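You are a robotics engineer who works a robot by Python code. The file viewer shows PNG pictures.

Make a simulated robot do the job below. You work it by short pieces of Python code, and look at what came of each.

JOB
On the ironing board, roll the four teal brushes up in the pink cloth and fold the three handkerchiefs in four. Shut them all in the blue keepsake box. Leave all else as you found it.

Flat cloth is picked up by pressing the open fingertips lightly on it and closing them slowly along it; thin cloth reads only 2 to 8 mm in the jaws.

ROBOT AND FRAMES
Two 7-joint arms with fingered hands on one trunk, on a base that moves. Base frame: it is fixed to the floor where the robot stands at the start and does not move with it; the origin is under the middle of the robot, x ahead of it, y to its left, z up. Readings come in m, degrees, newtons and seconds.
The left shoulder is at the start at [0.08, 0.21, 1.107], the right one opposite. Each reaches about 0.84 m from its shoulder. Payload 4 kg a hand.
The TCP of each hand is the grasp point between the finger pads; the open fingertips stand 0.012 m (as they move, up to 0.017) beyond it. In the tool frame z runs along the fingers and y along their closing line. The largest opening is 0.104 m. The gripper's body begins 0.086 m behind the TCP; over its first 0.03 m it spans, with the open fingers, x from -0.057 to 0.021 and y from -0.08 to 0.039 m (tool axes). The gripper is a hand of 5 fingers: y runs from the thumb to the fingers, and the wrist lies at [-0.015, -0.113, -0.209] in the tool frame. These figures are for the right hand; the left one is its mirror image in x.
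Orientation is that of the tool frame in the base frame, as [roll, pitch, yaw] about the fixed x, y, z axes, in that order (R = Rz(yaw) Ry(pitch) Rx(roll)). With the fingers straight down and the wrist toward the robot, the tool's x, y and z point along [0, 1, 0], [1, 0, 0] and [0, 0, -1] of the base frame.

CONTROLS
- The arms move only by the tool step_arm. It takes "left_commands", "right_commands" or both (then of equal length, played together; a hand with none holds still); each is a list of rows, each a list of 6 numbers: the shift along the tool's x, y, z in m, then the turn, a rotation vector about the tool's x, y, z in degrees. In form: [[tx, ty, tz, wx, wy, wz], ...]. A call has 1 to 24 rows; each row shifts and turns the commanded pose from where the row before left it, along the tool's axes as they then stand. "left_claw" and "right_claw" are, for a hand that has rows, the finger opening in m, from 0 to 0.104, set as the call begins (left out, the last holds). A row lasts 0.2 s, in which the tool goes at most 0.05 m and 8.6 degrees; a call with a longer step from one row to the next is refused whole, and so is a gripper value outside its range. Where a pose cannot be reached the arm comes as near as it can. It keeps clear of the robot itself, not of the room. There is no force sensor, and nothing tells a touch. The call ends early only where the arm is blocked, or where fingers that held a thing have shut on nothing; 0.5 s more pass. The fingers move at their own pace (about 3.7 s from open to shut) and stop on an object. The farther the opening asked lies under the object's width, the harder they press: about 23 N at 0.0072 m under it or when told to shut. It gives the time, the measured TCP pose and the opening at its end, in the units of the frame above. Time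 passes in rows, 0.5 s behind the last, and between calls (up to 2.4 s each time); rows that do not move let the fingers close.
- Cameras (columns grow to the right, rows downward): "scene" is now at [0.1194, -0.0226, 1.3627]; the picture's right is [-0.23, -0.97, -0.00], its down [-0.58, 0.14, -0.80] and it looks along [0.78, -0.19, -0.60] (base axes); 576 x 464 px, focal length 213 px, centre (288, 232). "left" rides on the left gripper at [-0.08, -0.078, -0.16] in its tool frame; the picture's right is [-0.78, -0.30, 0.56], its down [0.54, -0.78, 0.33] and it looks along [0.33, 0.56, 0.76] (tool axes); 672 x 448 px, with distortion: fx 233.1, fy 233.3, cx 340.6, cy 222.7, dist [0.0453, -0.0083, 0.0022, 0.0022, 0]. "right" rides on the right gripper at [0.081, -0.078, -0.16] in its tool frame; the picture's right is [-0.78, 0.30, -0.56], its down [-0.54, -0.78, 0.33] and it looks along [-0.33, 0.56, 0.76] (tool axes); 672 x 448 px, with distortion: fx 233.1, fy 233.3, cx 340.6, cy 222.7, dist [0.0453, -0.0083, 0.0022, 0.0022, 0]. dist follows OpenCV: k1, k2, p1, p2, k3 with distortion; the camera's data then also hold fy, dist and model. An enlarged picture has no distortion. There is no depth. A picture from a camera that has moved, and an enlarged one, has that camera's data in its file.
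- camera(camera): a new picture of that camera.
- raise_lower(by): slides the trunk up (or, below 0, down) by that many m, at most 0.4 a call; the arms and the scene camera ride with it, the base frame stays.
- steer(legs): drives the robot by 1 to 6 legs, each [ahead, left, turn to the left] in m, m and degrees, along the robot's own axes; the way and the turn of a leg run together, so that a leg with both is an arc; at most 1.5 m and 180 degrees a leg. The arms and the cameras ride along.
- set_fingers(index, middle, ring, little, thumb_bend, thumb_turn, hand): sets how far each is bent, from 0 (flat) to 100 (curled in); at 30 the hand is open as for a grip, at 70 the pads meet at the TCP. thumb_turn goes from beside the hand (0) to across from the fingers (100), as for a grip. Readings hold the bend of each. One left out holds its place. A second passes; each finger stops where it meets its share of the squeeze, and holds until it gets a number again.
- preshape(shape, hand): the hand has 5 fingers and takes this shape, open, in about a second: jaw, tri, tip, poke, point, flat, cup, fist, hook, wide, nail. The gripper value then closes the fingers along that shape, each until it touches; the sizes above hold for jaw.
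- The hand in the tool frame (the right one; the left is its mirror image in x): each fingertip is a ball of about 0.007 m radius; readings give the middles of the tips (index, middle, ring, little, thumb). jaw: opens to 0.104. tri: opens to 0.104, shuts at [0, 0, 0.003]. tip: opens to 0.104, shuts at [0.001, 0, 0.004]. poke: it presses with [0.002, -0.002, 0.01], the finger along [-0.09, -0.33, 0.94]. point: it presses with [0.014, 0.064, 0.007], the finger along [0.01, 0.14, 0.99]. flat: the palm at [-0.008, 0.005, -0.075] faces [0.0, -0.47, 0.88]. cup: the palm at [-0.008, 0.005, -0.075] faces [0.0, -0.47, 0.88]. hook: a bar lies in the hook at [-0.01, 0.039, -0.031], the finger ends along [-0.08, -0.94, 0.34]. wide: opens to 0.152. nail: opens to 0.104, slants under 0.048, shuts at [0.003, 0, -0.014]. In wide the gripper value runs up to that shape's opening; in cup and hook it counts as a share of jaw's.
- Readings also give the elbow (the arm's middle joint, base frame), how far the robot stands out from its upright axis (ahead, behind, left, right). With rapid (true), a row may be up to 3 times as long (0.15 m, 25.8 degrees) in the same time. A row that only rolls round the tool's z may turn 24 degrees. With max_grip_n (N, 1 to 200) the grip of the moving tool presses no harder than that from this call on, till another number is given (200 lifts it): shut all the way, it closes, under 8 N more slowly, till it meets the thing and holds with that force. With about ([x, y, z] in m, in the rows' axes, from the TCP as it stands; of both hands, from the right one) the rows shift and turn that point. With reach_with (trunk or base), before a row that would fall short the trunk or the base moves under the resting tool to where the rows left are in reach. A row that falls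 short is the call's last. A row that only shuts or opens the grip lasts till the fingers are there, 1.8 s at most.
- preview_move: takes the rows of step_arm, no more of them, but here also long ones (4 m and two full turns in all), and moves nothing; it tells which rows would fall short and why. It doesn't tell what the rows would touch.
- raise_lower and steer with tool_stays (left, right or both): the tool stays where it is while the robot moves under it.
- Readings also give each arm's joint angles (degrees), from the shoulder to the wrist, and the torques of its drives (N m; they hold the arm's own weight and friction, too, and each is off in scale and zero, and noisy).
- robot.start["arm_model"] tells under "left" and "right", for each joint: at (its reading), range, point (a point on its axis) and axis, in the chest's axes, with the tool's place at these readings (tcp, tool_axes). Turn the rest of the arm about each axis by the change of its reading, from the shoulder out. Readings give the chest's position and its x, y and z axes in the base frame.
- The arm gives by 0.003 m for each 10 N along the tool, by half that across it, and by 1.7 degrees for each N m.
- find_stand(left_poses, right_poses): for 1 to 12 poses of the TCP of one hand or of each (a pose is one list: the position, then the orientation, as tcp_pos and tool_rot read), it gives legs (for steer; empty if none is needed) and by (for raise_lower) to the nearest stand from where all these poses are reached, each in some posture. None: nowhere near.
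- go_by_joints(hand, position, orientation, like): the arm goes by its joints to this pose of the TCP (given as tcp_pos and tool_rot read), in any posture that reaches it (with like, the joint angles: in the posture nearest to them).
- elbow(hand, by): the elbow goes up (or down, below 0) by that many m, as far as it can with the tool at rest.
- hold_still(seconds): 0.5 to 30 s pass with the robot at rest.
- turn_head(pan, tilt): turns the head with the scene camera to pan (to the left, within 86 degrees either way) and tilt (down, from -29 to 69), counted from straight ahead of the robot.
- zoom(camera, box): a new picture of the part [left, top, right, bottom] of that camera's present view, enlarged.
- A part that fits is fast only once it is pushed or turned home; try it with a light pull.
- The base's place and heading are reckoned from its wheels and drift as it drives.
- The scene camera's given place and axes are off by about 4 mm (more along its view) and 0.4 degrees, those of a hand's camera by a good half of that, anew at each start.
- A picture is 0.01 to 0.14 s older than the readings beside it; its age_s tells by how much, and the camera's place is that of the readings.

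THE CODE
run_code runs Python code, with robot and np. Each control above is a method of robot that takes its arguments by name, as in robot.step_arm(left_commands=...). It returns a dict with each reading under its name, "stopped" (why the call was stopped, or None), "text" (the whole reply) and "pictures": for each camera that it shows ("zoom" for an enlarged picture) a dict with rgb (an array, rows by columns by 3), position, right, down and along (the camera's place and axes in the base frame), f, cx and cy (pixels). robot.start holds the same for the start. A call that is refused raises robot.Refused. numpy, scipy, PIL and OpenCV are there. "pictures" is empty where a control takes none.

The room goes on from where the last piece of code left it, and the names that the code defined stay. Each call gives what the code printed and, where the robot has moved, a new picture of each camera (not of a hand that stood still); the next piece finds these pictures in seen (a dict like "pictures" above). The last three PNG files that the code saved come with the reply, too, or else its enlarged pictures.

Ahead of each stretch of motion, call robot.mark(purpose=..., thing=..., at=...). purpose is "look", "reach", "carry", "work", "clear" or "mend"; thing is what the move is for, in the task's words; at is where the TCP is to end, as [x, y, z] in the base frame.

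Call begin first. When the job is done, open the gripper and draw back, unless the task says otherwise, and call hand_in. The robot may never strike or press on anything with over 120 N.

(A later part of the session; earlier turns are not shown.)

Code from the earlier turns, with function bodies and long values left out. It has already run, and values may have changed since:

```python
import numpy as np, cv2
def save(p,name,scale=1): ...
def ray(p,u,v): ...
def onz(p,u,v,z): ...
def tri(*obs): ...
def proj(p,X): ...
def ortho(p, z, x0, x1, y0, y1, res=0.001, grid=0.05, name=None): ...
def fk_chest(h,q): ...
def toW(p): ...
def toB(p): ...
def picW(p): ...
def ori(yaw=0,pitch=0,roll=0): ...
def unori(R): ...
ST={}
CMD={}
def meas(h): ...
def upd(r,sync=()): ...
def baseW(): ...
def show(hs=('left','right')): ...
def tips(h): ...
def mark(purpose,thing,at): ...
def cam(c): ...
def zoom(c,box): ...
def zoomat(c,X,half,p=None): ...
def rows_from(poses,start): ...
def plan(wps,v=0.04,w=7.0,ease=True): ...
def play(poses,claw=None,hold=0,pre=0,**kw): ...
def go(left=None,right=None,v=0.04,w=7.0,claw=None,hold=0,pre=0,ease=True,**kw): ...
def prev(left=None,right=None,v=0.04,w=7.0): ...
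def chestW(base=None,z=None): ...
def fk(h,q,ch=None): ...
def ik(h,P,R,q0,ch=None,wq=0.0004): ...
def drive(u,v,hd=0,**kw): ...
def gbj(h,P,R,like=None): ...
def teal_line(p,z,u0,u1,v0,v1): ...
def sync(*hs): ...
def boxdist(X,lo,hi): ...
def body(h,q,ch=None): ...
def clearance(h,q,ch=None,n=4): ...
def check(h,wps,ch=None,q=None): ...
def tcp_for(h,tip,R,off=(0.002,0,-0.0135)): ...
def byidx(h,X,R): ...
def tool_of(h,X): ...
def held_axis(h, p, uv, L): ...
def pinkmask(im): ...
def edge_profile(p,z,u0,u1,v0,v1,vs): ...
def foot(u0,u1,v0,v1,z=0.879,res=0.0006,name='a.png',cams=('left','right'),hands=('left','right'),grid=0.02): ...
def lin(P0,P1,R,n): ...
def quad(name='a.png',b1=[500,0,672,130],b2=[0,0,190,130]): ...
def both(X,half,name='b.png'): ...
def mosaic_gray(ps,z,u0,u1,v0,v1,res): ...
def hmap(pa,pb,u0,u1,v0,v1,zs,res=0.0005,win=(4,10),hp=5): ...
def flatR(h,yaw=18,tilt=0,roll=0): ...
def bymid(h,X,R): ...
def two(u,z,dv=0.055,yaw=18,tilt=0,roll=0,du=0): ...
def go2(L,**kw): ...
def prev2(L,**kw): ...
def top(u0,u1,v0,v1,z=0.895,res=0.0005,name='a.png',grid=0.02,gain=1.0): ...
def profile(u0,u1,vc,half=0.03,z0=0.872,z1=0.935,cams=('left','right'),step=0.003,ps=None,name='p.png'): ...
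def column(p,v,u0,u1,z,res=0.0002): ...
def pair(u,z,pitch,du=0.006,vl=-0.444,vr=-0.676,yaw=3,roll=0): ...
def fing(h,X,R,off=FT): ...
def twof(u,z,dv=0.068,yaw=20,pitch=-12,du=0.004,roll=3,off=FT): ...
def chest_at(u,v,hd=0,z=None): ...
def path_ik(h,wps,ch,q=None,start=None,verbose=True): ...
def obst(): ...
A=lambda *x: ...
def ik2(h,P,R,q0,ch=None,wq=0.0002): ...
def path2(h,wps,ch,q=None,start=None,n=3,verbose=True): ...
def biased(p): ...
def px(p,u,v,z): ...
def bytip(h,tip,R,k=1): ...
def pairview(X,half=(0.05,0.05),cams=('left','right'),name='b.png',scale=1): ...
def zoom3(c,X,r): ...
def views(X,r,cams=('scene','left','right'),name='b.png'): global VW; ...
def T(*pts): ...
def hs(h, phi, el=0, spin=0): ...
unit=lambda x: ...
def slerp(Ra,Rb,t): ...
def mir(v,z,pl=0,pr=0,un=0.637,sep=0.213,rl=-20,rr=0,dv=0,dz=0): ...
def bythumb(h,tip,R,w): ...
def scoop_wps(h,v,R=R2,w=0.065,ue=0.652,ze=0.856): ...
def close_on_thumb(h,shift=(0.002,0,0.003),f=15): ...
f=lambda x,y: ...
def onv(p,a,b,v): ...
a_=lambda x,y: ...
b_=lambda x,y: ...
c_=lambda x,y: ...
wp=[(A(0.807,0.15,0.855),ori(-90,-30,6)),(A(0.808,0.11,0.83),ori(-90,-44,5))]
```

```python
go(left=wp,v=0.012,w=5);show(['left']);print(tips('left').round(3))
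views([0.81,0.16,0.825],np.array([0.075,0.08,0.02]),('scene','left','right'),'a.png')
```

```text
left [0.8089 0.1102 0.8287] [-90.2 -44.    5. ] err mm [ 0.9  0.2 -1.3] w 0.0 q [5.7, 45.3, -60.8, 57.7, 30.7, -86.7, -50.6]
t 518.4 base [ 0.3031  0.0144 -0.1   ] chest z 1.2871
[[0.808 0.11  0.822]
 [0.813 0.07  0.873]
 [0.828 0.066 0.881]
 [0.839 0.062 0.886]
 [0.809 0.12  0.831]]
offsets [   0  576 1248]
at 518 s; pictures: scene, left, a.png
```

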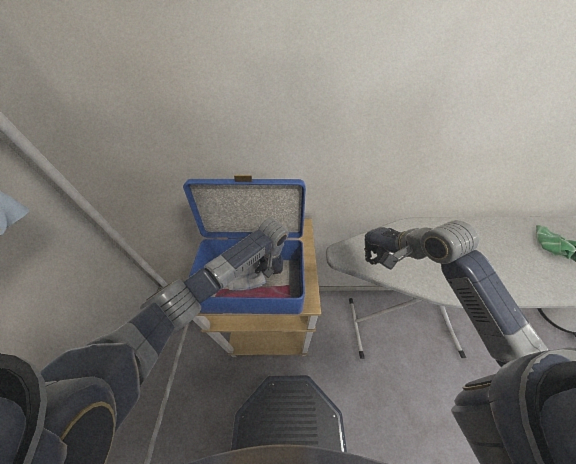

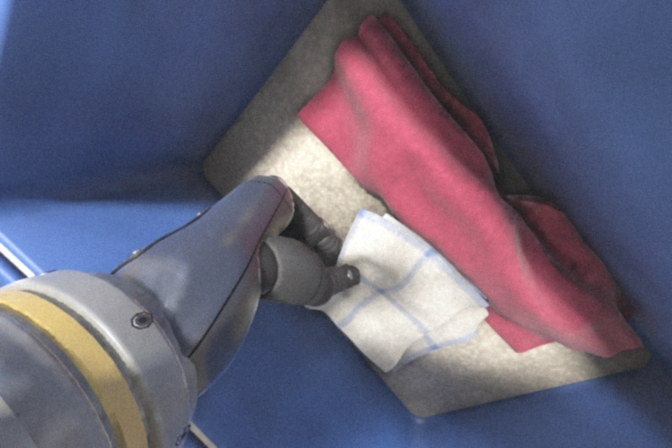

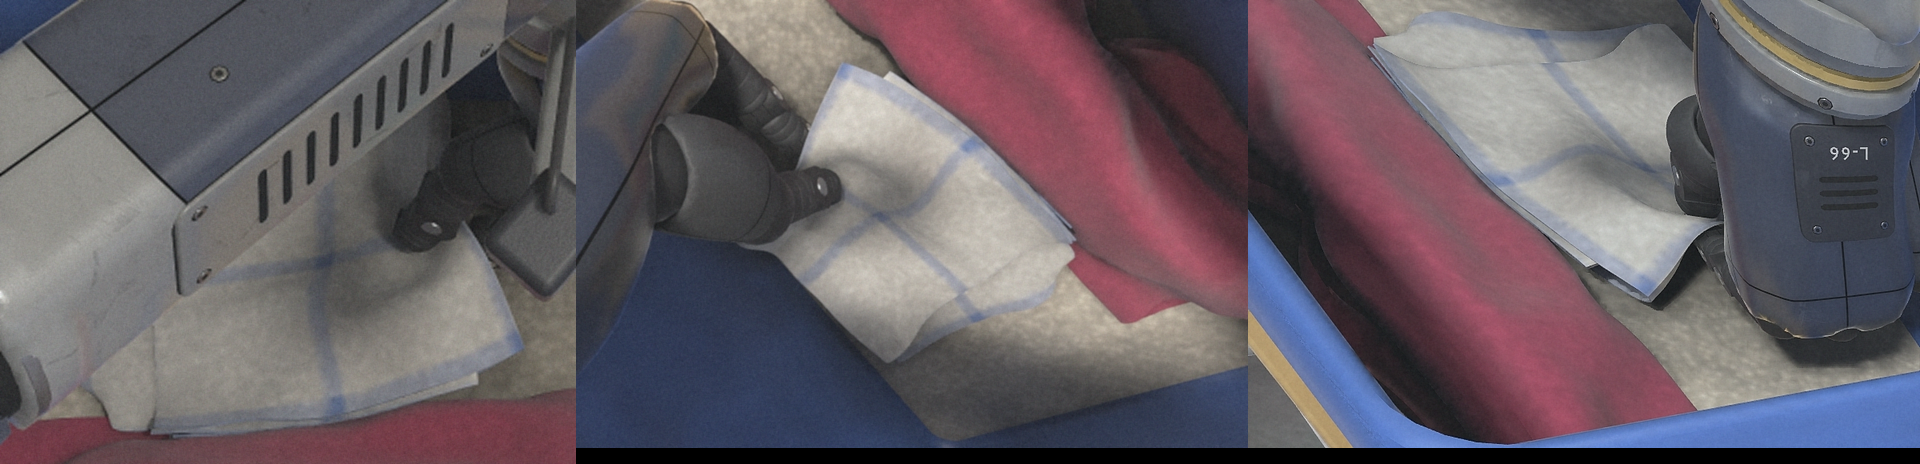

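```python
mark('clear','white handkerchief',A(0.765,0.10,1.0))
P0,R0_=CMD['left']
play({'left':lin(P0,P0+A(0,-0.010,0.006),R0_,4)},claw={'left':0.024})
wp=[(A(0.806,0.083,0.845),ori(-90,-38,5)),(A(0.79,0.085,0.92),ori(-75,-20,4)),(A(0.765,0.11,1.0),ori(-35,-8,0))]
path2('left',wp,None,start=CMD['left'],n=2)
go(left=wp,v=[0.01,0.025,0.03]);show(['left'])
views([0.81,0.16,0.82],np.array([0.075,0.09,0.02]),('scene','left','right'),'a.png')
top(0.66,0.92,-0.08,0.34,z=0.815,name='b.png')
```

```text
left [0.806 0.083 0.845] e 0.0 margin 30 q [  7.  48. -65.  60.  39. -85. -48.] el [0.6  0.27 1.08] [(0.013, 'hand', 'bback')]
   left [0.79  0.085 0.92 ] e 0.0 margin 30 q [ 24.  49. -66.  81.  51. -85. -33.] el [0.58 0.33 1.08] [(0.018, 'hand', 'lid0')]
   left [0.765 0.11  1.   ] e 0.0 margin 30 q [ 42.  51. -73. 106.  46. -85.  14.] el [0.54 0.39 1.09] [(0.054, 'hand', 'lid1')]
left [0.7651 0.11   0.9992] [-34.8  -8.   -0.2] err mm [ 0.1 -0.  -0.8] w 0.0251 q [23.5, 31.6, -40.9, 106.2, 28.5, -99.2, -3.8]
t 522.8 base [ 0.3031  0.0144 -0.1   ] chest z 1.2865
offsets [   0  576 1248]
at 523 s; pictures: scene, left, a.png, b.png
```

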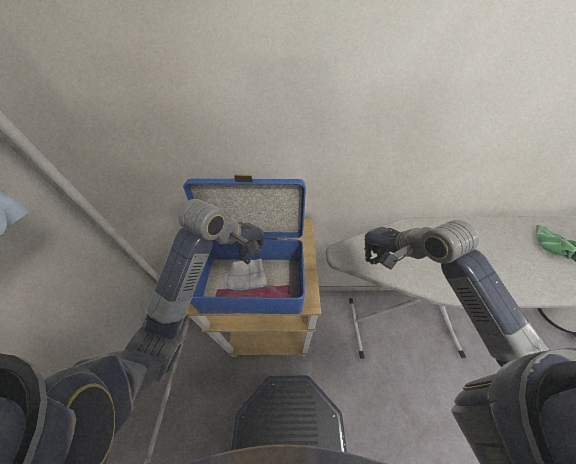

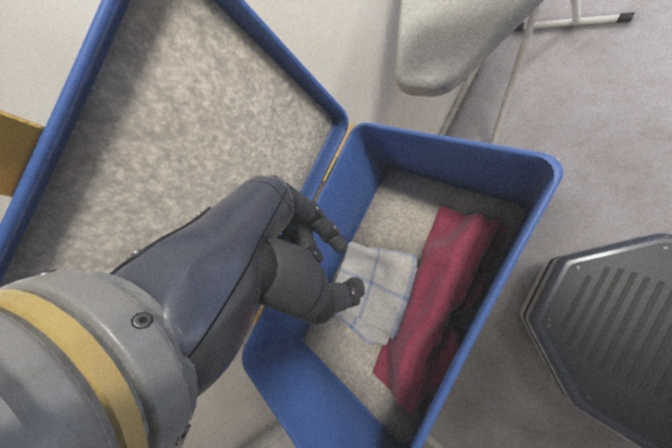

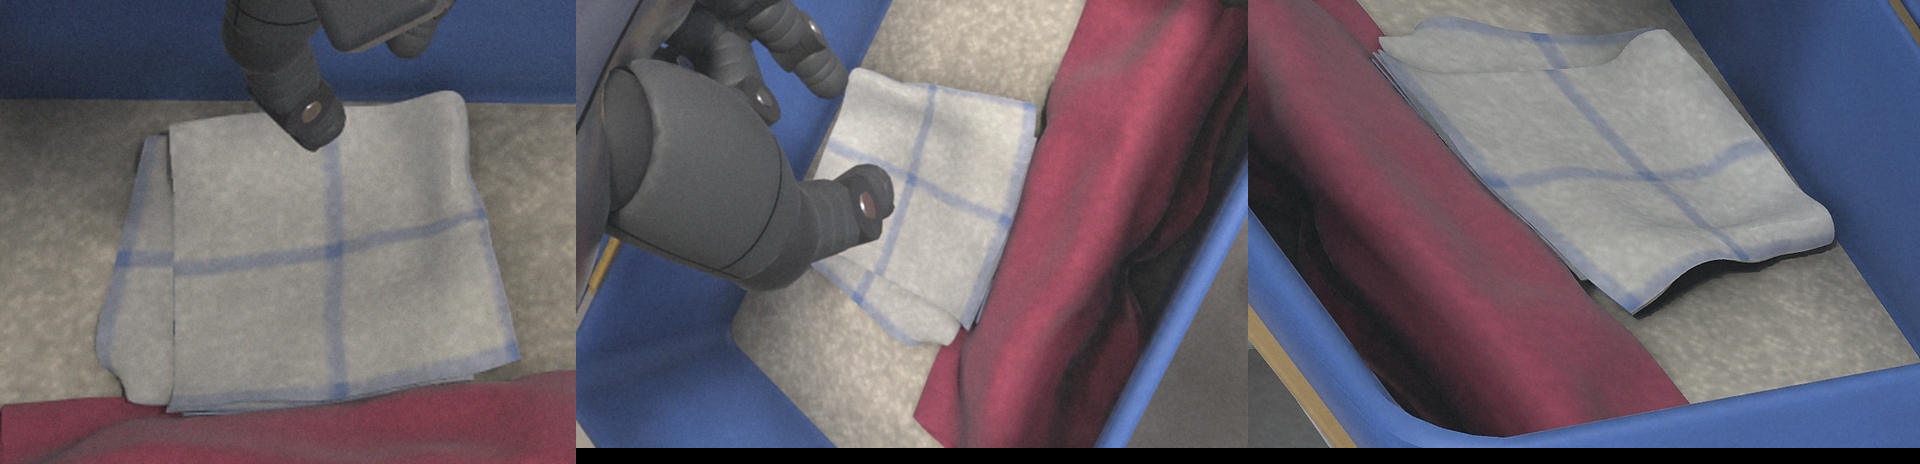

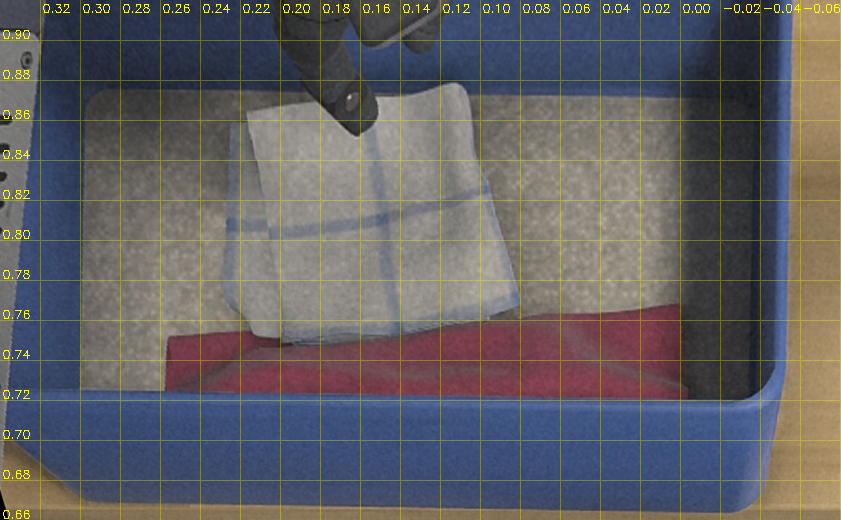

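```python
Rb=ori(0,1.5,4)
wp=[(A(0.795,0.15,0.92),ori(-10,-2,3)),(A(0.81,0.162,0.845),Rb),(A(0.81,0.162,0.8212),Rb)]
mark('work','white handkerchief',A(0.807,0.235,0.8212))
go(left=wp,v=[0.03,0.025,0.008],claw={'left':0.04});show(['left'])
go(left=[(A(0.808,0.235,0.8212),ori(-3,1.5,6))],v=0.012);show(['left'])
mark('clear','white handkerchief',A(0.76,0.20,1.0))
go(left=[(A(0.805,0.23,0.86),ori(-3,0,5)),(A(0.765,0.20,1.0),ori(-10,0,0))],v=[0.02,0.035]);show()
top(0.66,0.92,-0.08,0.34,z=0.815,name='b.png')
```

```text
left [0.8105 0.1624 0.8213] [-0.1  1.3  4. ] err mm [0.5 0.4 0.1] w 0.0394 q [26.5, 8.2, -41.8, 88.0, -9.5, -58.3, 18.0]
t 525.7 base [ 0.303   0.0143 -0.1   ] chest z 1.2865
left [0.8079 0.2357 0.8212] [-3.   1.2  6.2] err mm [-0.1  0.7  0. ] w 0.0406 q [35.5, 5.9, -35.7, 89.5, -0.6, -55.8, -3.4]
t 527.8 base [ 0.3031  0.0144 -0.1   ] chest z 1.2865
left [0.7655 0.2005 0.9993] [-10.2   0.1   0.1] err mm [ 0.5  0.5 -0.7] w 0.0409 q [35.3, 18.7, -36.8, 116.9, 14.8, -93.9, -0.2]
right [ 0.7513 -0.2312  1.001 ] [24.5  0.1 -0.1] err mm [0.3 0.7 0.1] w 0.0 q [77.5, 47.5, -79.7, 114.0, 52.2, -76.1, -0.3]
t 529.9 base [ 0.3031  0.0144 -0.1   ] chest z 1.2864
at 530 s; pictures: scene, left, b.png
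```

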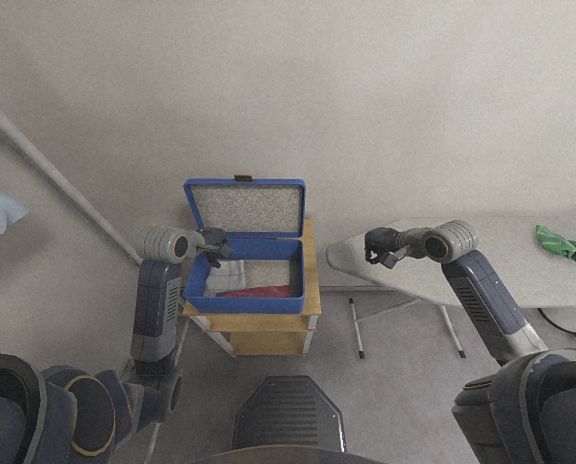

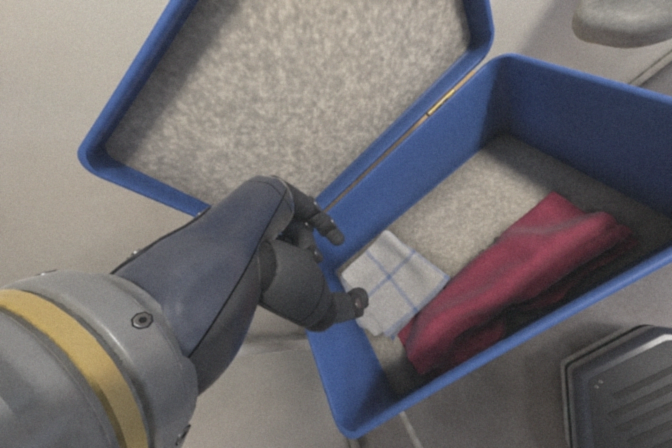

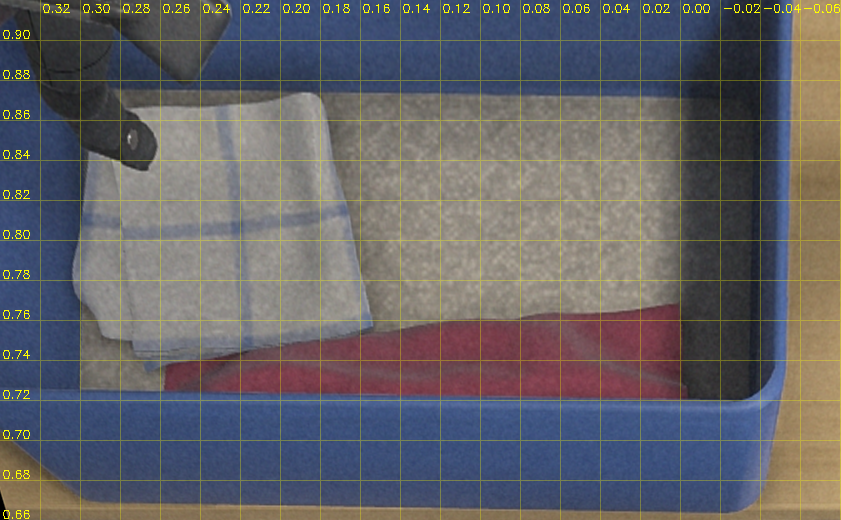

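```python
mark('reach','green handkerchief',[0.82,-0.99,0.90])
drive(0.22,-0.93,0);show()
top(0.74,1.04,-1.36,-0.86,z=0.90,name='b.png',res=0.0004)
views([0.88,-0.98,0.90],np.array([0.09,0.08,0.025]),('scene','right'),'a.png')
```

```text
left [ 0.6826 -0.7395  0.9989] [-10.2   0.1   0.1] err mm [0. 0. 0.] w 0.0409 q [35.4, 18.6, -36.8, 116.9, 14.8, -93.8, -0.2]
right [ 0.6679 -1.1711  1.0009] [24.4  0.1 -0.1] err mm [0. 0. 0.] w 0.0 q [77.5, 47.5, -79.7, 114.0, 52.2, -76.1, -0.3]
t 535.6 base [ 0.2193 -0.924  -0.4   ] chest z 1.2864
offsets [  0 576]
at 536 s; pictures: scene, right, left, b.png, a.png
```

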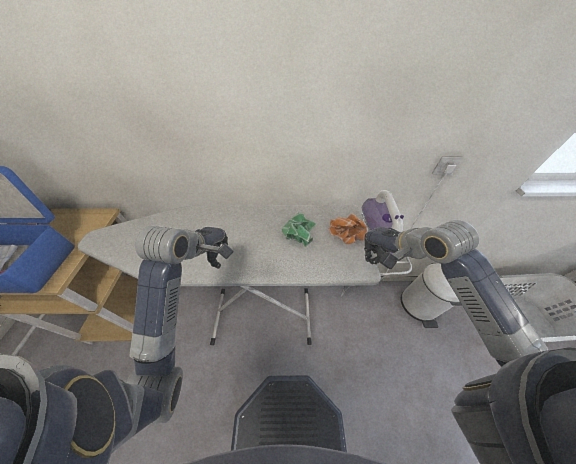

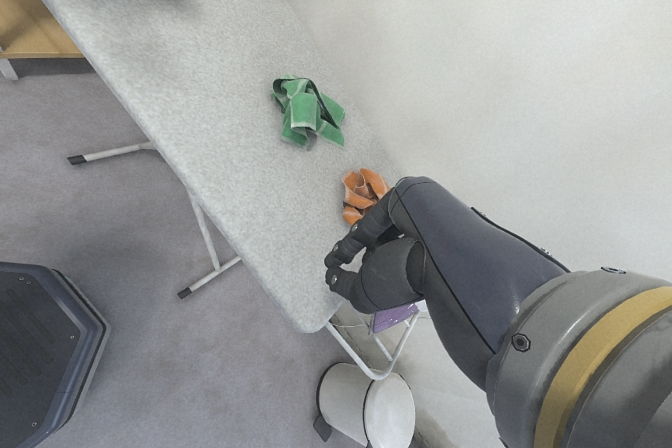

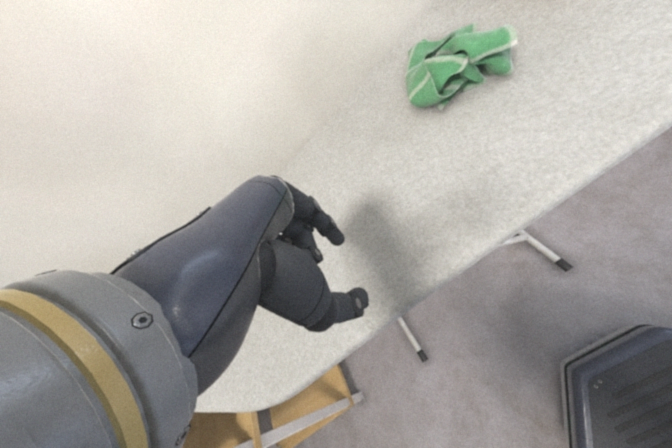

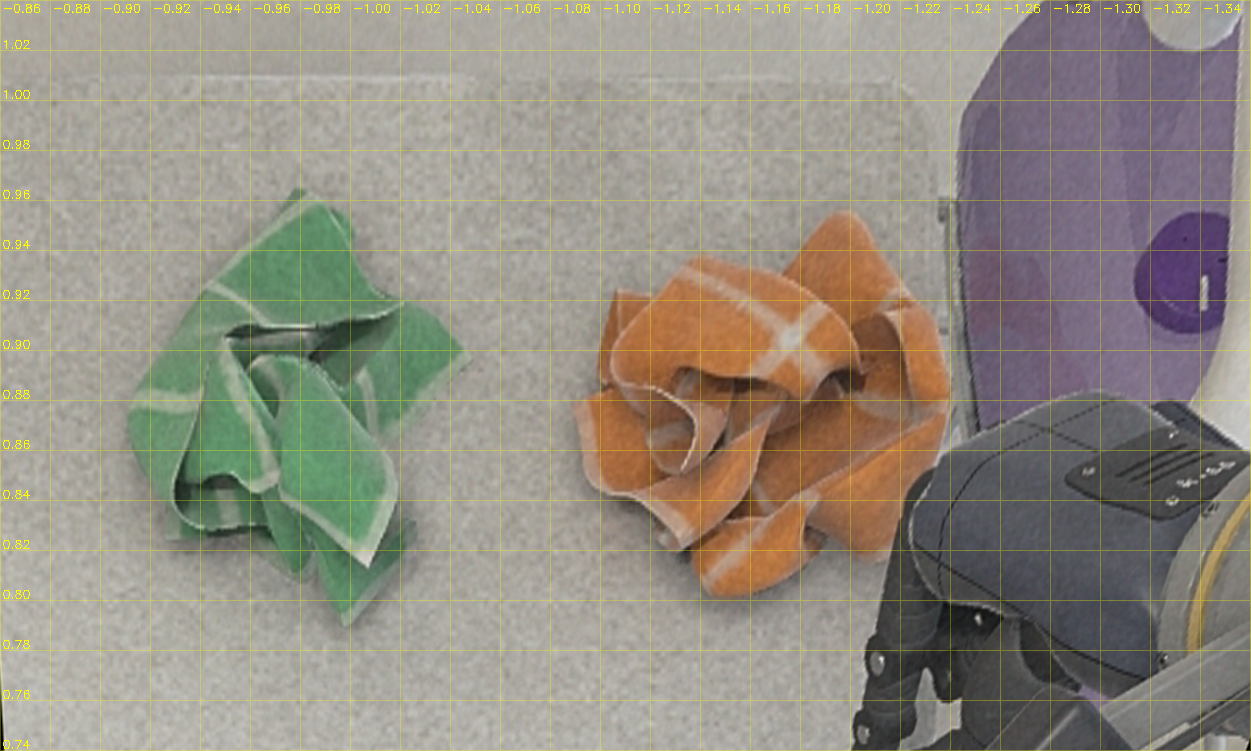

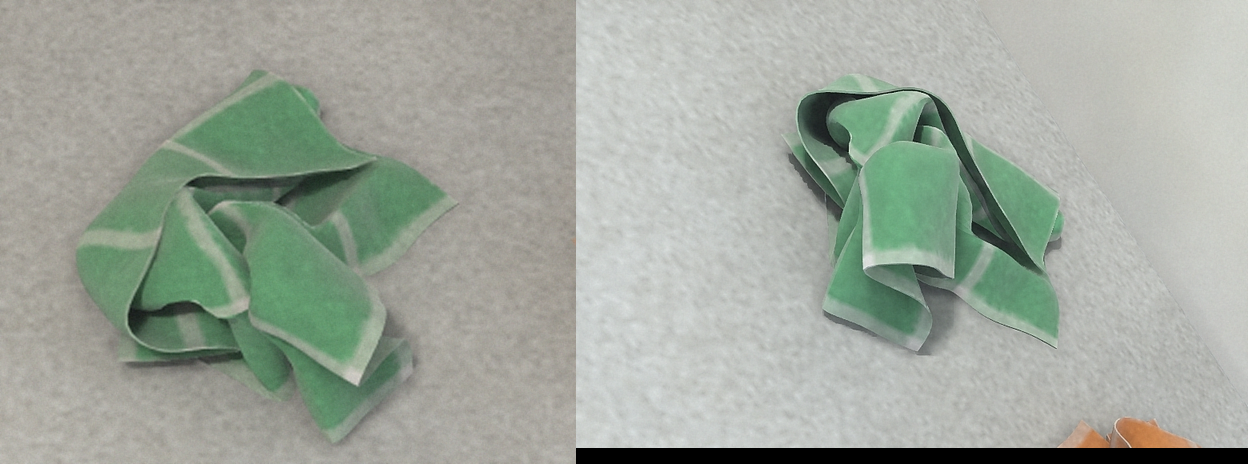

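```python
for nm,a,b in[('corner',(360,385),(865,266)),('edge L',(252,322),(863,168)),('edge R',(386,312),(915,266)),('low near',(333,442),(824,308)),('low right',(412,372),(922,351)),('corner2',(458,204),(1058,348)),('far pt',(380,157),(1043,272))]: print(nm,T(a,b))
views([0.825,-1.0,0.91],np.array([0.04,0.04,0.03]),('scene','left','right'),'a.png')
save(zoom3('scene',[0.88,-1.33,0.95],np.array([0.2,0.14,0.1])),'b.png')
```

```text
corner (array([ 0.7984, -1.0062,  0.9191]), 0.0002)
edge L (array([ 0.8221, -0.9715,  0.9241]), 0.0006)
edge R (array([ 0.8199, -1.0148,  0.9248]), 0.004)
low near (array([ 0.8008, -0.9997,  0.8833]), 0.0005)
low right (array([ 0.8346, -1.0299,  0.8795]), 0.0002)
corner2 (array([ 0.9158, -1.054 ,  0.8771]), 0.0001)
far pt (array([ 0.9212, -1.0227,  0.8946]), 0.0021)
offsets [   0  576 1248]
at 536 s; pictures: a.png, b.png
```

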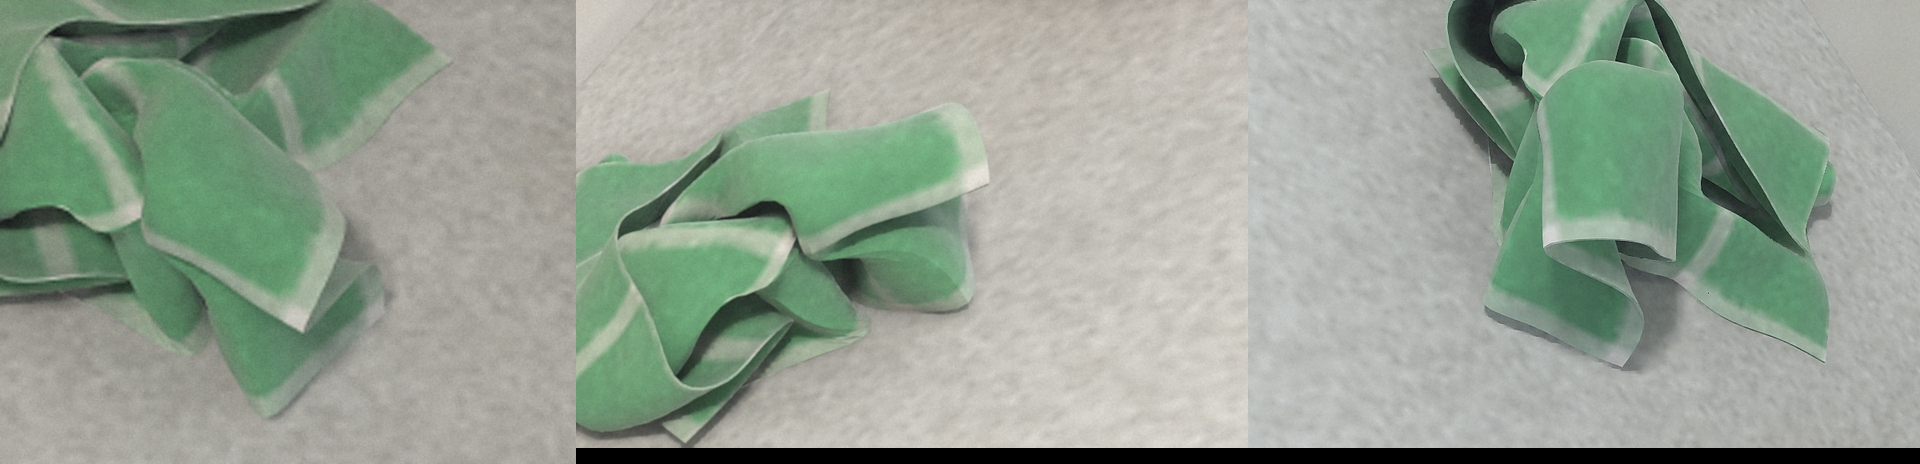

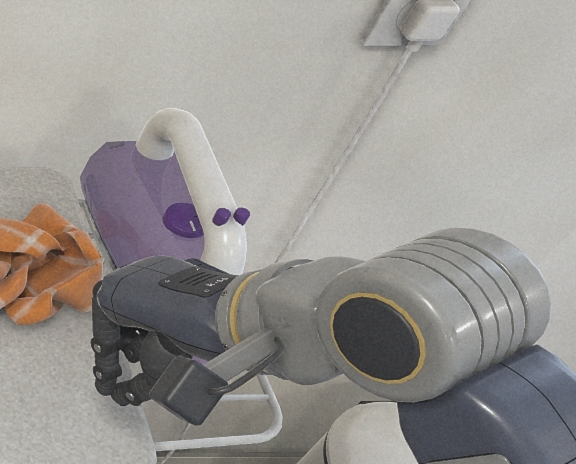

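```python
_o=obst
def obst():
    o=_o();o['iron']=([0.74,-1.45,0.86],[1.08,-1.24,1.06]);o['board']=([0.645,-1.24,0.85],[1.04,-0.3,0.877]);return o
R2=ori(2,55,0);w_=0.045
wp=[(A(0.73,-1.05,0.965),ori(8,35,0))]+[bythumb('right',p,R2,w_) for p in([0.778,-1.009,0.908],[0.803,-1.005,0.9085],[0.810,-1.004,0.917])]
path2('right',wp,None,start=CMD['right'],n=2);r=prev(right=wp)
mark('reach','green handkerchief',A(0.814,-1.004,0.928))
if 'every row' in r['text']:
    go(right=wp,v=[0.035,0.025,0.008,0.006],w=7,claw={'right':w_});show(['right']);print(tips('right')[[0,4]].round(4))
    views([0.812,-1.003,0.92],np.array([0.035,0.035,0.025]),('scene','left','right'),'a.png')
```

```text
right [ 0.73  -1.05   0.965] e 0.0 margin 37 q [ 62. -21. -58. 110.  15. -31. -34.] el [ 0.23 -1.04  1.01] [(0.082, 'hand', 'board')]
   right [ 0.793 -1.008  0.935] e 0.0 margin 33 q [ 74. -13. -81.  82.  18.  14. -30.] el [ 0.26 -1.07  1.  ] [(0.032, 'hand', 'board')]
   right [ 0.818 -1.004  0.935] e 0.0001 margin 15 q [ 92. -20. -91.  77. -16.  14.  -4.] el [ 0.28 -1.04  1.  ] [(0.032, 'hand', 'board')]
   right [ 0.825 -1.003  0.944] e 0.0001 margin 12 q [ 95. -23. -90.  78. -33.  13.   9.] el [ 0.29 -1.02  1.01] [(0.041, 'hand', 'board')]
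12 rows; every row is in reach
right fingertips at the last pose, as now bent (base frame): [[0.727, -1.075, 0.943], [0.678, -1.085, 0.972], [0.668, -1.101, 0.974], [0.663, -1.111, 0.976], [0.72, -1.081, 0.935]]
right [ 0.8252 -1.0026  0.9441] [ 1.8 55.   0.2] err mm [0.  0.9 0.2] w 0.045 q [104.1, -10.5, -115.6, 78.0, -139.8, -14.5, 130.8]
t 539.4 base [ 0.2193 -0.924  -0.4   ] chest z 1.2866
[[ 0.8455 -1.0022  0.9667]
 [ 0.8098 -1.0029  0.9166]]
offsets [   0  576 1248]
at 539 s; pictures: scene, right, a.png
```

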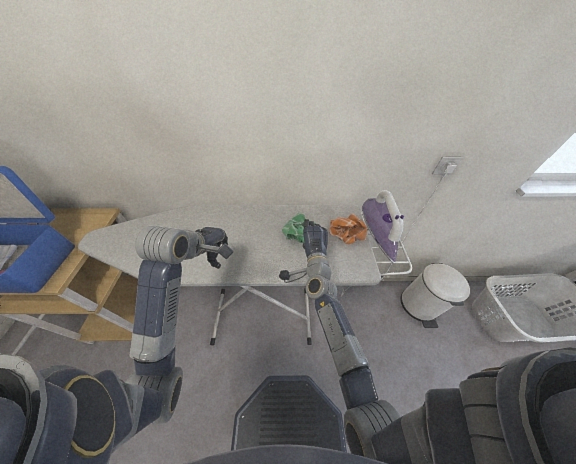

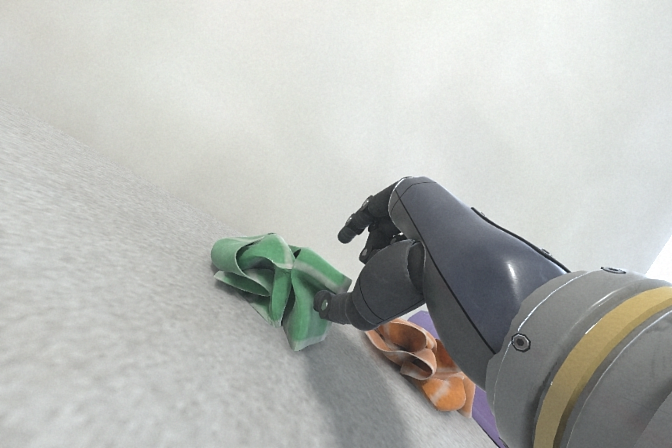

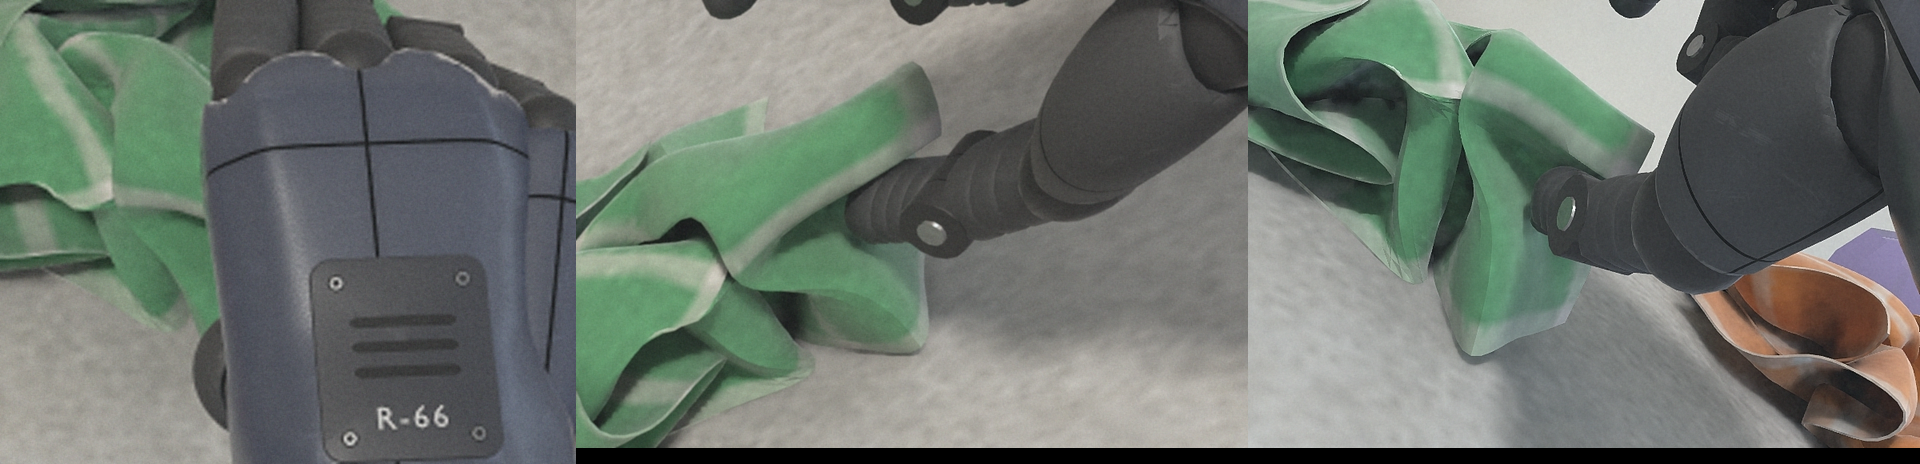

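```python
K,e=T((941,133),(1653,133));P,R=meas('right');print(K,e,R.T@(K-tips('right')[4]))
```

```text
[ 0.7898 -0.9996  0.9467] 0.0018 [ 0.004   0.0132 -0.0336]
at 539 s; pictures: none, as the robot has not moved
```

```python
close_on_thumb('right',(-0.005,0,0.007));show(['right']);print(tips('right')[[0,4]].round(4))
views([0.808,-1.003,0.925],np.array([0.035,0.035,0.025]),('left','right'),'a.png')
```

```text
right [ 0.8075 -1.0032  0.933 ] [ 1.7 55.1  0.2] err mm [0.1 0.7 0.3] w 0.0 q [93.9, -6.0, -110.4, 78.9, -131.0, -18.9, 126.4]
t 542.1 base [ 0.2193 -0.924  -0.4   ] chest z 1.2866
[[ 0.8139 -1.002   0.9346]
 [ 0.8055 -1.0028  0.9233]]
offsets [  0 672]
at 542 s; pictures: scene, right, a.png
```

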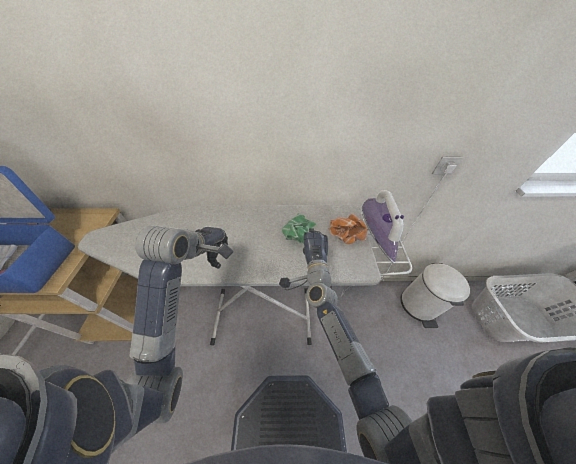

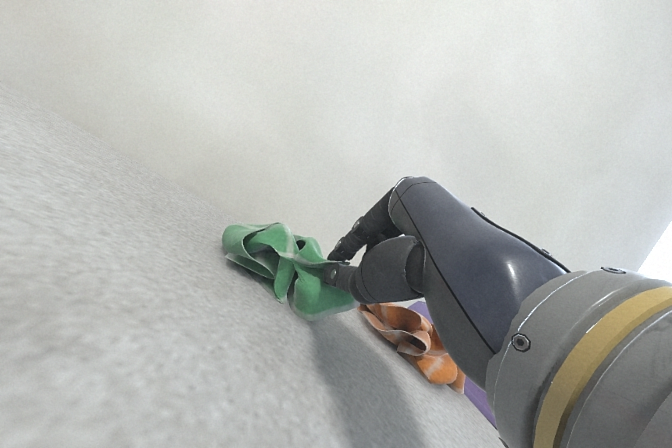

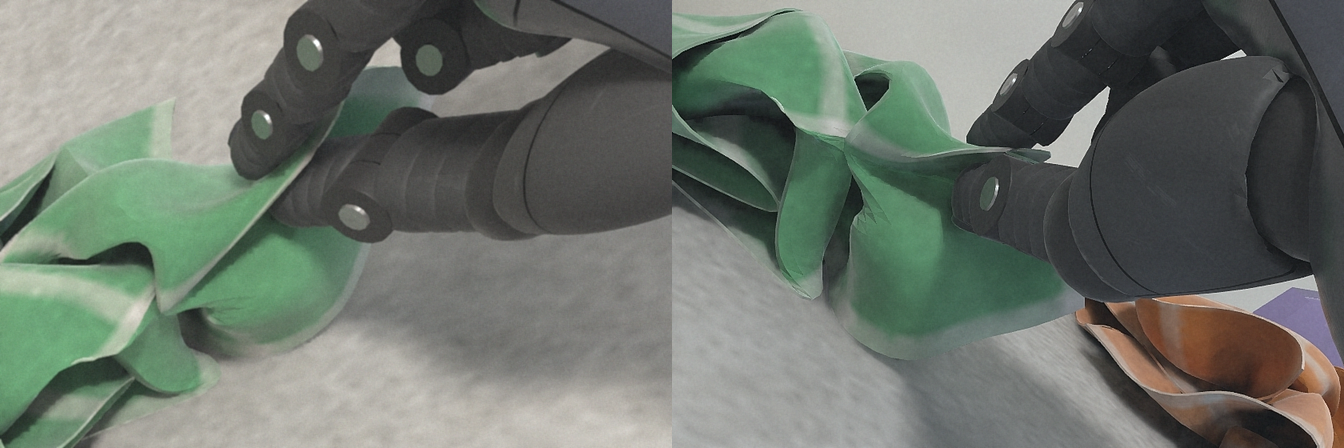

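```python
wp=[(A(0.815,-0.995,1.0),ori(2,42,2)),(A(0.82,-0.96,1.12),ori(-3,25,6)),(A(0.80,-0.925,1.24),ori(-15,10,10))]
r=prev(right=wp,v=0.03)
mark('carry','green handkerchief',wp[-1][0])
if 'every row' in r['text']:
    go(right=wp,v=0.03);show()
    views([0.80,-0.925,1.08],np.array([0.08,0.09,0.16]),('scene','right'),'a.png')
```

```text
13 rows; right hand would fall short: row 5, 6, 7, 8, 9, 10, 11, 12, 13 (row 5: joint 2, 5 at its end (1 is at the shoulder); short by 0.021 m and 4.0 degrees; another posture of the arm reaches the last pose; with reach_with the robot looks for a place from which the rows are in reach)
right fingertips at the last pose, as now bent (base frame): [[0.712, -0.998, 1.238], [0.688, -1.011, 1.29], [0.678, -1.025, 1.294], [0.673, -1.037, 1.298], [0.698, -0.995, 1.235]]
at 542 s; pictures: scene
```

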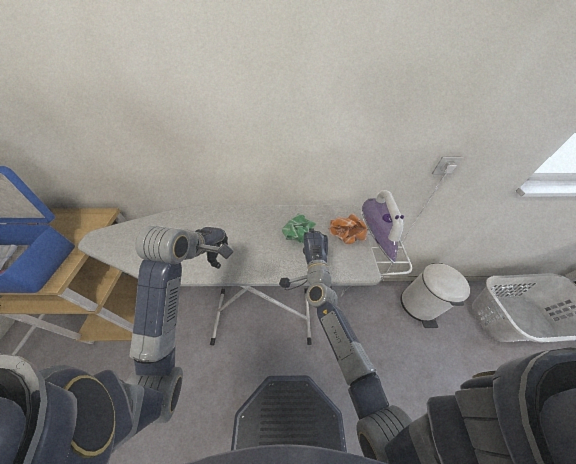

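```python
print(toW(ST['right_elbow']).round(3));P,R,pts=fk('right',ST['right_joint angles']);print(pts.round(3))
cands={'yaw out':[(A(0.81,-0.98,0.99),ori(-15,45,0)),(A(0.80,-0.94,1.10),ori(-22,25,3)),(A(0.80,-0.925,1.24),ori(-15,10,10))],
'left':[(A(0.79,-0.95,0.98),ori(-8,45,0)),(A(0.78,-0.90,1.08),ori(-12,22,3)),(A(0.80,-0.925,1.24),ori(-15,10,10))],
'pitch first':[(A(0.80,-0.99,0.97),ori(-12,30,0)),(A(0.80,-0.96,1.08),ori(-12,12,3)),(A(0.80,-0.925,1.24),ori(-15,10,10))]}
for k,w in cands.items():
    print(k);r=prev(right=w,v=0.03)
```

```text
[ 0.283 -1.113  0.988]
[[ 0.3   -1.136  1.357]
 [ 0.3   -1.136  1.287]
 [ 0.301 -1.127  1.198]
 [ 0.283 -1.111  0.988]
 [ 0.377 -1.084  0.993]
 [ 0.57  -1.024  0.961]
 [ 0.64  -1.022  0.964]]
yaw out
13 rows; right hand would fall short: row 10, 11, 12, 13 (row 10: joint 1, 2 at its end (1 is at the shoulder); short by 0.028 m and 4.0 degrees; another posture of the arm reaches the last pose; with reach_with the robot looks for a place from which the rows are in reach)
right fingertips at the last pose, as now bent (base frame): [[0.712, -0.998, 1.238], [0.688, -1.012, 1.29], [0.678, -1.025, 1.294], [0.673, -1.037, 1.298], [0.698, -0.995, 1.235]]
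left
14 rows; right hand would fall short: row 11, 12, 13, 14 (row 11: joint 1, 2 at its end (1 is at the shoulder); short by 0.029 m and 3.0 degrees; another posture of the arm reaches the last pose; with reach_with the robot looks for a place from which the rows are in reach)
right fingertips at the last pose, as now bent (base frame): [[0.712, -0.998, 1.238], [0.688, -1.011, 1.29], [0.678, -1.025, 1.294], [0.673, -1.037, 1.298], [0.698, -0.995, 1.235]]
pitch first
15 rows; right hand would fall short: row 9, 10, 11, 12, 13, 14 (row 9: joint 1, 2 at its end (1 is at the shoulder); short by 0.021 m and 1.0 degrees; another posture of the arm reaches the last pose; with reach_with the robot looks for a place from which the rows are in reach)
right fingertips at the last pose, as now bent (base frame): [[0.712, -0.998, 1.238], [0.688, -1.011, 1.29], [0.678, -1.025, 1.294], [0.673, -1.037, 1.298], [0.698, -0.995, 1.235]]
at 542 s; pictures: scene
```

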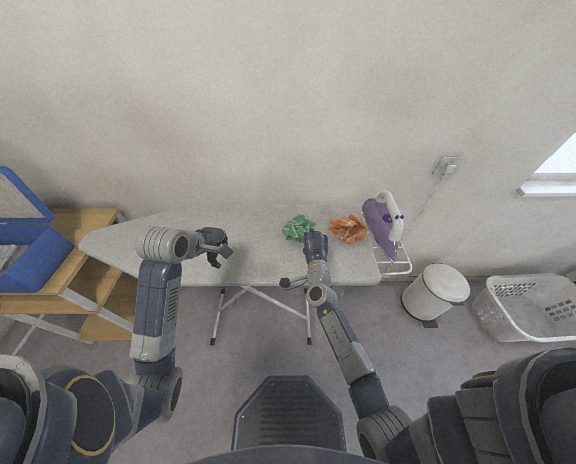

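```python
def jsim(h,q0,q1,n=7,ch=None):
    for t in np.linspace(0,1,n):
        q=np.array(q0)+(np.array(q1)-q0)*t;P,R,pts=fk(h,q,ch)
        print(round(t,2),P.round(3),'z',R[:,2].round(2),'y',R[:,1].round(2),'el',pts[3].round(2),clearance(h,q,ch,1))
w1=[(A(0.80,-0.985,0.99),ori(-12,28,0))]
q=ST['right_joint angles']
for P,R in plan({'right':w1})['right']: q,e,el=ik('right',P,R,q)
print(q,e,el)
Pt,Rt=A(0.80,-0.925,1.24),ori(-15,10,10)
qt,e,el,m=ik2('right',Pt,Rt,[20,95,-75,85,60,-85,75]);print(qt,e,el,m)
jsim('right',q,qt)
```

```text
[  97.1  -64.   -69.9   90.4 -162.     5.9   98.5] 0.0205 [ 0.316 -0.864  1.161]
[ 12.2 100.5 -73.9  83.6  52.5 -92.8  83.1] 0.0 [ 0.58 -1.22  1.34] 22
0.0 [ 0.798 -0.989  0.97 ] z [ 0.56 -0.1  -0.83] y [ 0.81 -0.16  0.56] el [ 0.32 -0.86  1.16] [(0.088, 'hand', 'board')]
0.17 [ 0.768 -1.071  0.923] z [ 0.63 -0.2  -0.75] y [ 0.7  -0.28  0.66] el [ 0.26 -0.96  1.05] [(0.033, 'hand', 'board')]
0.33 [ 0.78  -1.158  0.922] z [ 0.68 -0.21 -0.7 ] y [ 0.59 -0.4   0.7 ] el [ 0.26 -1.09  0.99] [(0.029, 'hand', 'board')]
0.5 [ 0.835 -1.2    0.963] z [ 0.69 -0.14 -0.71] y [ 0.57 -0.5   0.65] el [ 0.34 -1.22  1.  ] [(-0.013, 'hand', 'iron')]
0.67 [ 0.894 -1.162  1.038] z [ 0.63 -0.   -0.78] y [ 0.66 -0.54  0.53] el [ 0.45 -1.29  1.07] [(0.022, 'hand', 'iron')]
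0.83 [ 0.897 -1.052  1.136] z [ 0.46  0.13 -0.88] y [ 0.81 -0.46  0.35] el [ 0.55 -1.28  1.19] [(0.165, 'hand', 'iron')]
1.0 [ 0.8   -0.925  1.24 ] z [ 0.21  0.12 -0.97] y [ 0.95 -0.26  0.17] el [ 0.58 -1.22  1.34] [(0.263, 'upper', 'iron')]
at 542 s; pictures: none, as the robot has not moved
```

```python
q=np.array(ST['right_joint angles']);P,R=CMD['right'];b=baseW()
for dv in np.linspace(0.02,0.12,6):
    ch=chest_at(b[0],b[1]+dv,b[2]);q,e,el=ik('right',P,R,q,ch);print(round(dv,2),q.round(0),e,el)
```

```text
0.02 [  96.   -3. -110.   80. -132.  -17.  130.] 0.0 [ 0.282 -1.105  0.987]
0.04 [  96.   -0. -110.   81. -133.  -16.  133.] 0.0 [ 0.281 -1.099  0.987]
0.06 [  96.    2. -109.   82. -134.  -15.  137.] 0.0 [ 0.279 -1.092  0.988]
0.08 [  94.    5. -106.   82. -135.  -15.  141.] 0.0 [ 0.279 -1.088  0.989]
0.1 [  92.    9. -105.   82. -134.  -15.  144.] 0.0 [ 0.278 -1.086  0.991]
0.12 [  91.   12. -104.   82. -134.  -15.  146.] 0.0 [ 0.279 -1.085  0.995]
at 542 s; pictures: none, as the robot has not moved
```

```python
mark('carry','green handkerchief',A(0.80,-0.80,1.24))
keep=CMD['right']
drive(0.22,-0.795,0,tool_stays='right');show();print(toW(ST['right_elbow']).round(3))
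wp=[(A(0.80,-0.975,0.99),ori(-12,42,0)),(A(0.80,-0.90,1.11),ori(-15,22,5)),(A(0.80,-0.80,1.24),ori(-15,10,10))]
r=prev(right=wp,v=0.03)
q=ST['right_joint angles']
for P,R in plan({'right':wp},0.03)['right']: q,e,el=ik('right',P,R,q);print(q.round(0),e,el)
```

```text
left [ 0.6825 -0.6089  0.9989] [-9.8  0.1  0.1] err mm [0. 0. 0.] w 0.0409 q [35.4, 18.5, -36.8, 116.8, 14.7, -93.7, -0.3]
right [ 0.8081 -1.006   0.9329] [ 2.1 55.1  0.2] err mm [0. 0. 0.] w 0.0 q [92.2, 15.9, -106.7, 83.0, -127.9, -16.6, 144.2]
t 545.4 base [ 0.2209 -0.8016  0.2   ] chest z 1.2868
[ 0.28  -1.097  1.   ]
15 rows; every row is in reach
right fingertips at the last pose, as now bent (base frame): [[0.724, -0.874, 1.238], [0.7, -0.888, 1.296], [0.691, -0.903, 1.299], [0.685, -0.914, 1.301], [0.71, -0.871, 1.235]]
[ 103.    8. -110.   86. -126.  -10.  134.] 0.0 [ 0.273 -1.054  0.991]
[  92.   10. -107.   92.  -72.  -21.   83.] 0.0001 [ 0.281 -1.065  0.993]
[  96.   -1. -107.   97.  -54.  -26.   53.] 0.0001 [ 0.284 -1.007  0.987]
[ 104.  -10. -112.  101.  -43.  -32.   34.] 0.0 [ 0.295 -0.963  0.99 ]
[ 105.  -22. -108.  104.  -37.  -38.   16.] 0.0 [ 0.311 -0.903  1.006]
[ 105.  -39. -102.  106.  -36.  -41.   -2.] 0.0001 [ 0.331 -0.827  1.05 ]
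[105. -62. -93. 106. -40. -39. -22.] 0.0003 [ 0.351 -0.75   1.143]
[105. -64. -99. 106. -49. -46. -15.] 0.0064 [ 0.352 -0.745  1.153]
[ 105.  -64. -106.  106.  -54.  -52.   -8.] 0.0137 [ 0.353 -0.746  1.151]
[ 105.  -64. -112.  105.  -58.  -58.   -3.] 0.0221 [ 0.353 -0.747  1.149]
[ 105.  -64. -117.  104.  -61.  -63.    1.] 0.0316 [ 0.354 -0.748  1.147]
[ 105.  -64. -122.  103.  -62.  -67.    5.] 0.0415 [ 0.354 -0.749  1.146]
[ 105.  -64. -126.  102.  -63.  -71.    8.] 0.0517 [ 0.355 -0.75   1.145]
[ 105.  -64. -129.  102.  -64.  -73.   11.] 0.0602 [ 0.355 -0.75   1.144]
[ 105.  -64. -131.  102.  -64.  -74.   12.] 0.0641 [ 0.356 -0.751  1.144]
at 545 s; pictures: scene, left
```

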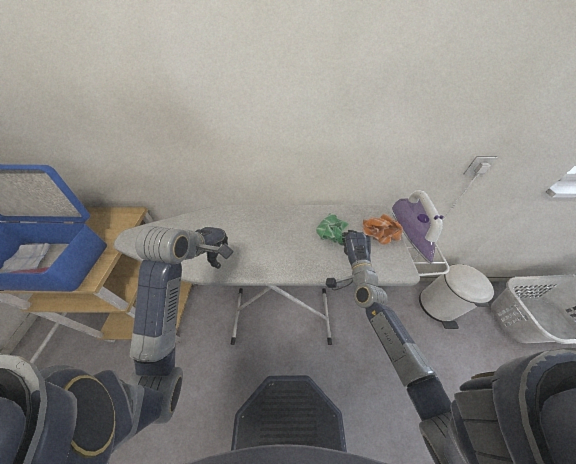

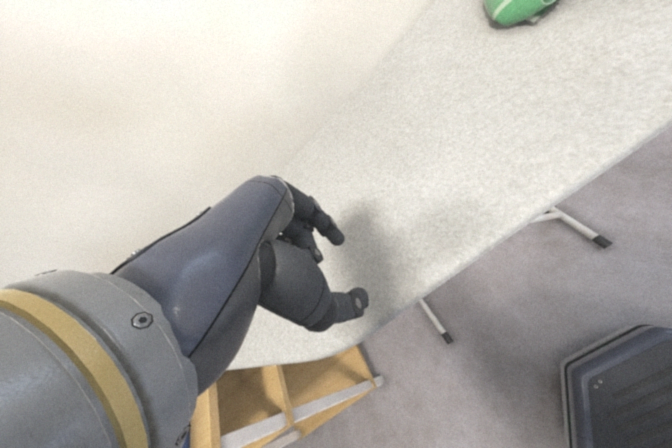

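```python
upd(robot.elbow(hand='right',by=0.06));show(['right']);print(toW(ST['right_elbow']).round(3))
wp=[(A(0.805,-0.985,0.99),ori(-6,42,0)),(A(0.805,-0.91,1.11),ori(-12,22,5)),(A(0.80,-0.80,1.24),ori(-15,10,10))]
r=prev(right=wp,v=0.03)
if 'every row' in r['text'] and ST['right_joint angles'][1]>20:
    go(right=wp,v=0.03);show()
    views([0.80,-0.80,1.08],np.array([0.08,0.09,0.16]),('scene','right'),'a.png')
```

```text
right [ 0.8084 -1.0061  0.933 ] [ 2.1 55.1  0.2] err mm [ 0.3 -0.1  0.1] w 0.0 q [72.5, 39.0, -117.1, 83.2, -86.0, -40.3, 129.2]
t 546.7 base [ 0.2209 -0.8017  0.2   ] chest z 1.2863
[ 0.345 -1.202  1.059]
15 rows; every row is in reach
right fingertips at the last pose, as now bent (base frame): [[0.724, -0.874, 1.238], [0.7, -0.888, 1.296], [0.692, -0.903, 1.299], [0.685, -0.914, 1.301], [0.71, -0.871, 1.235]]
left [ 0.6824 -0.6081  0.9988] [-9.8  0.1  0. ] err mm [-0.1  0.8 -0.1] w 0.0409 q [35.4, 18.5, -36.8, 117.1, 14.7, -93.8, -0.3]
right [ 0.7995 -0.7996  1.2398] [-14.8  10.4  10. ] err mm [-0.5  0.4 -0.2] w 0.0 q [2.4, 81.0, -49.1, 85.6, 24.3, -107.6, 66.0]
t 550.9 base [ 0.2209 -0.8017  0.2   ] chest z 1.2867
offsets [  0 576]
at 551 s; pictures: scene, right, a.png
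```

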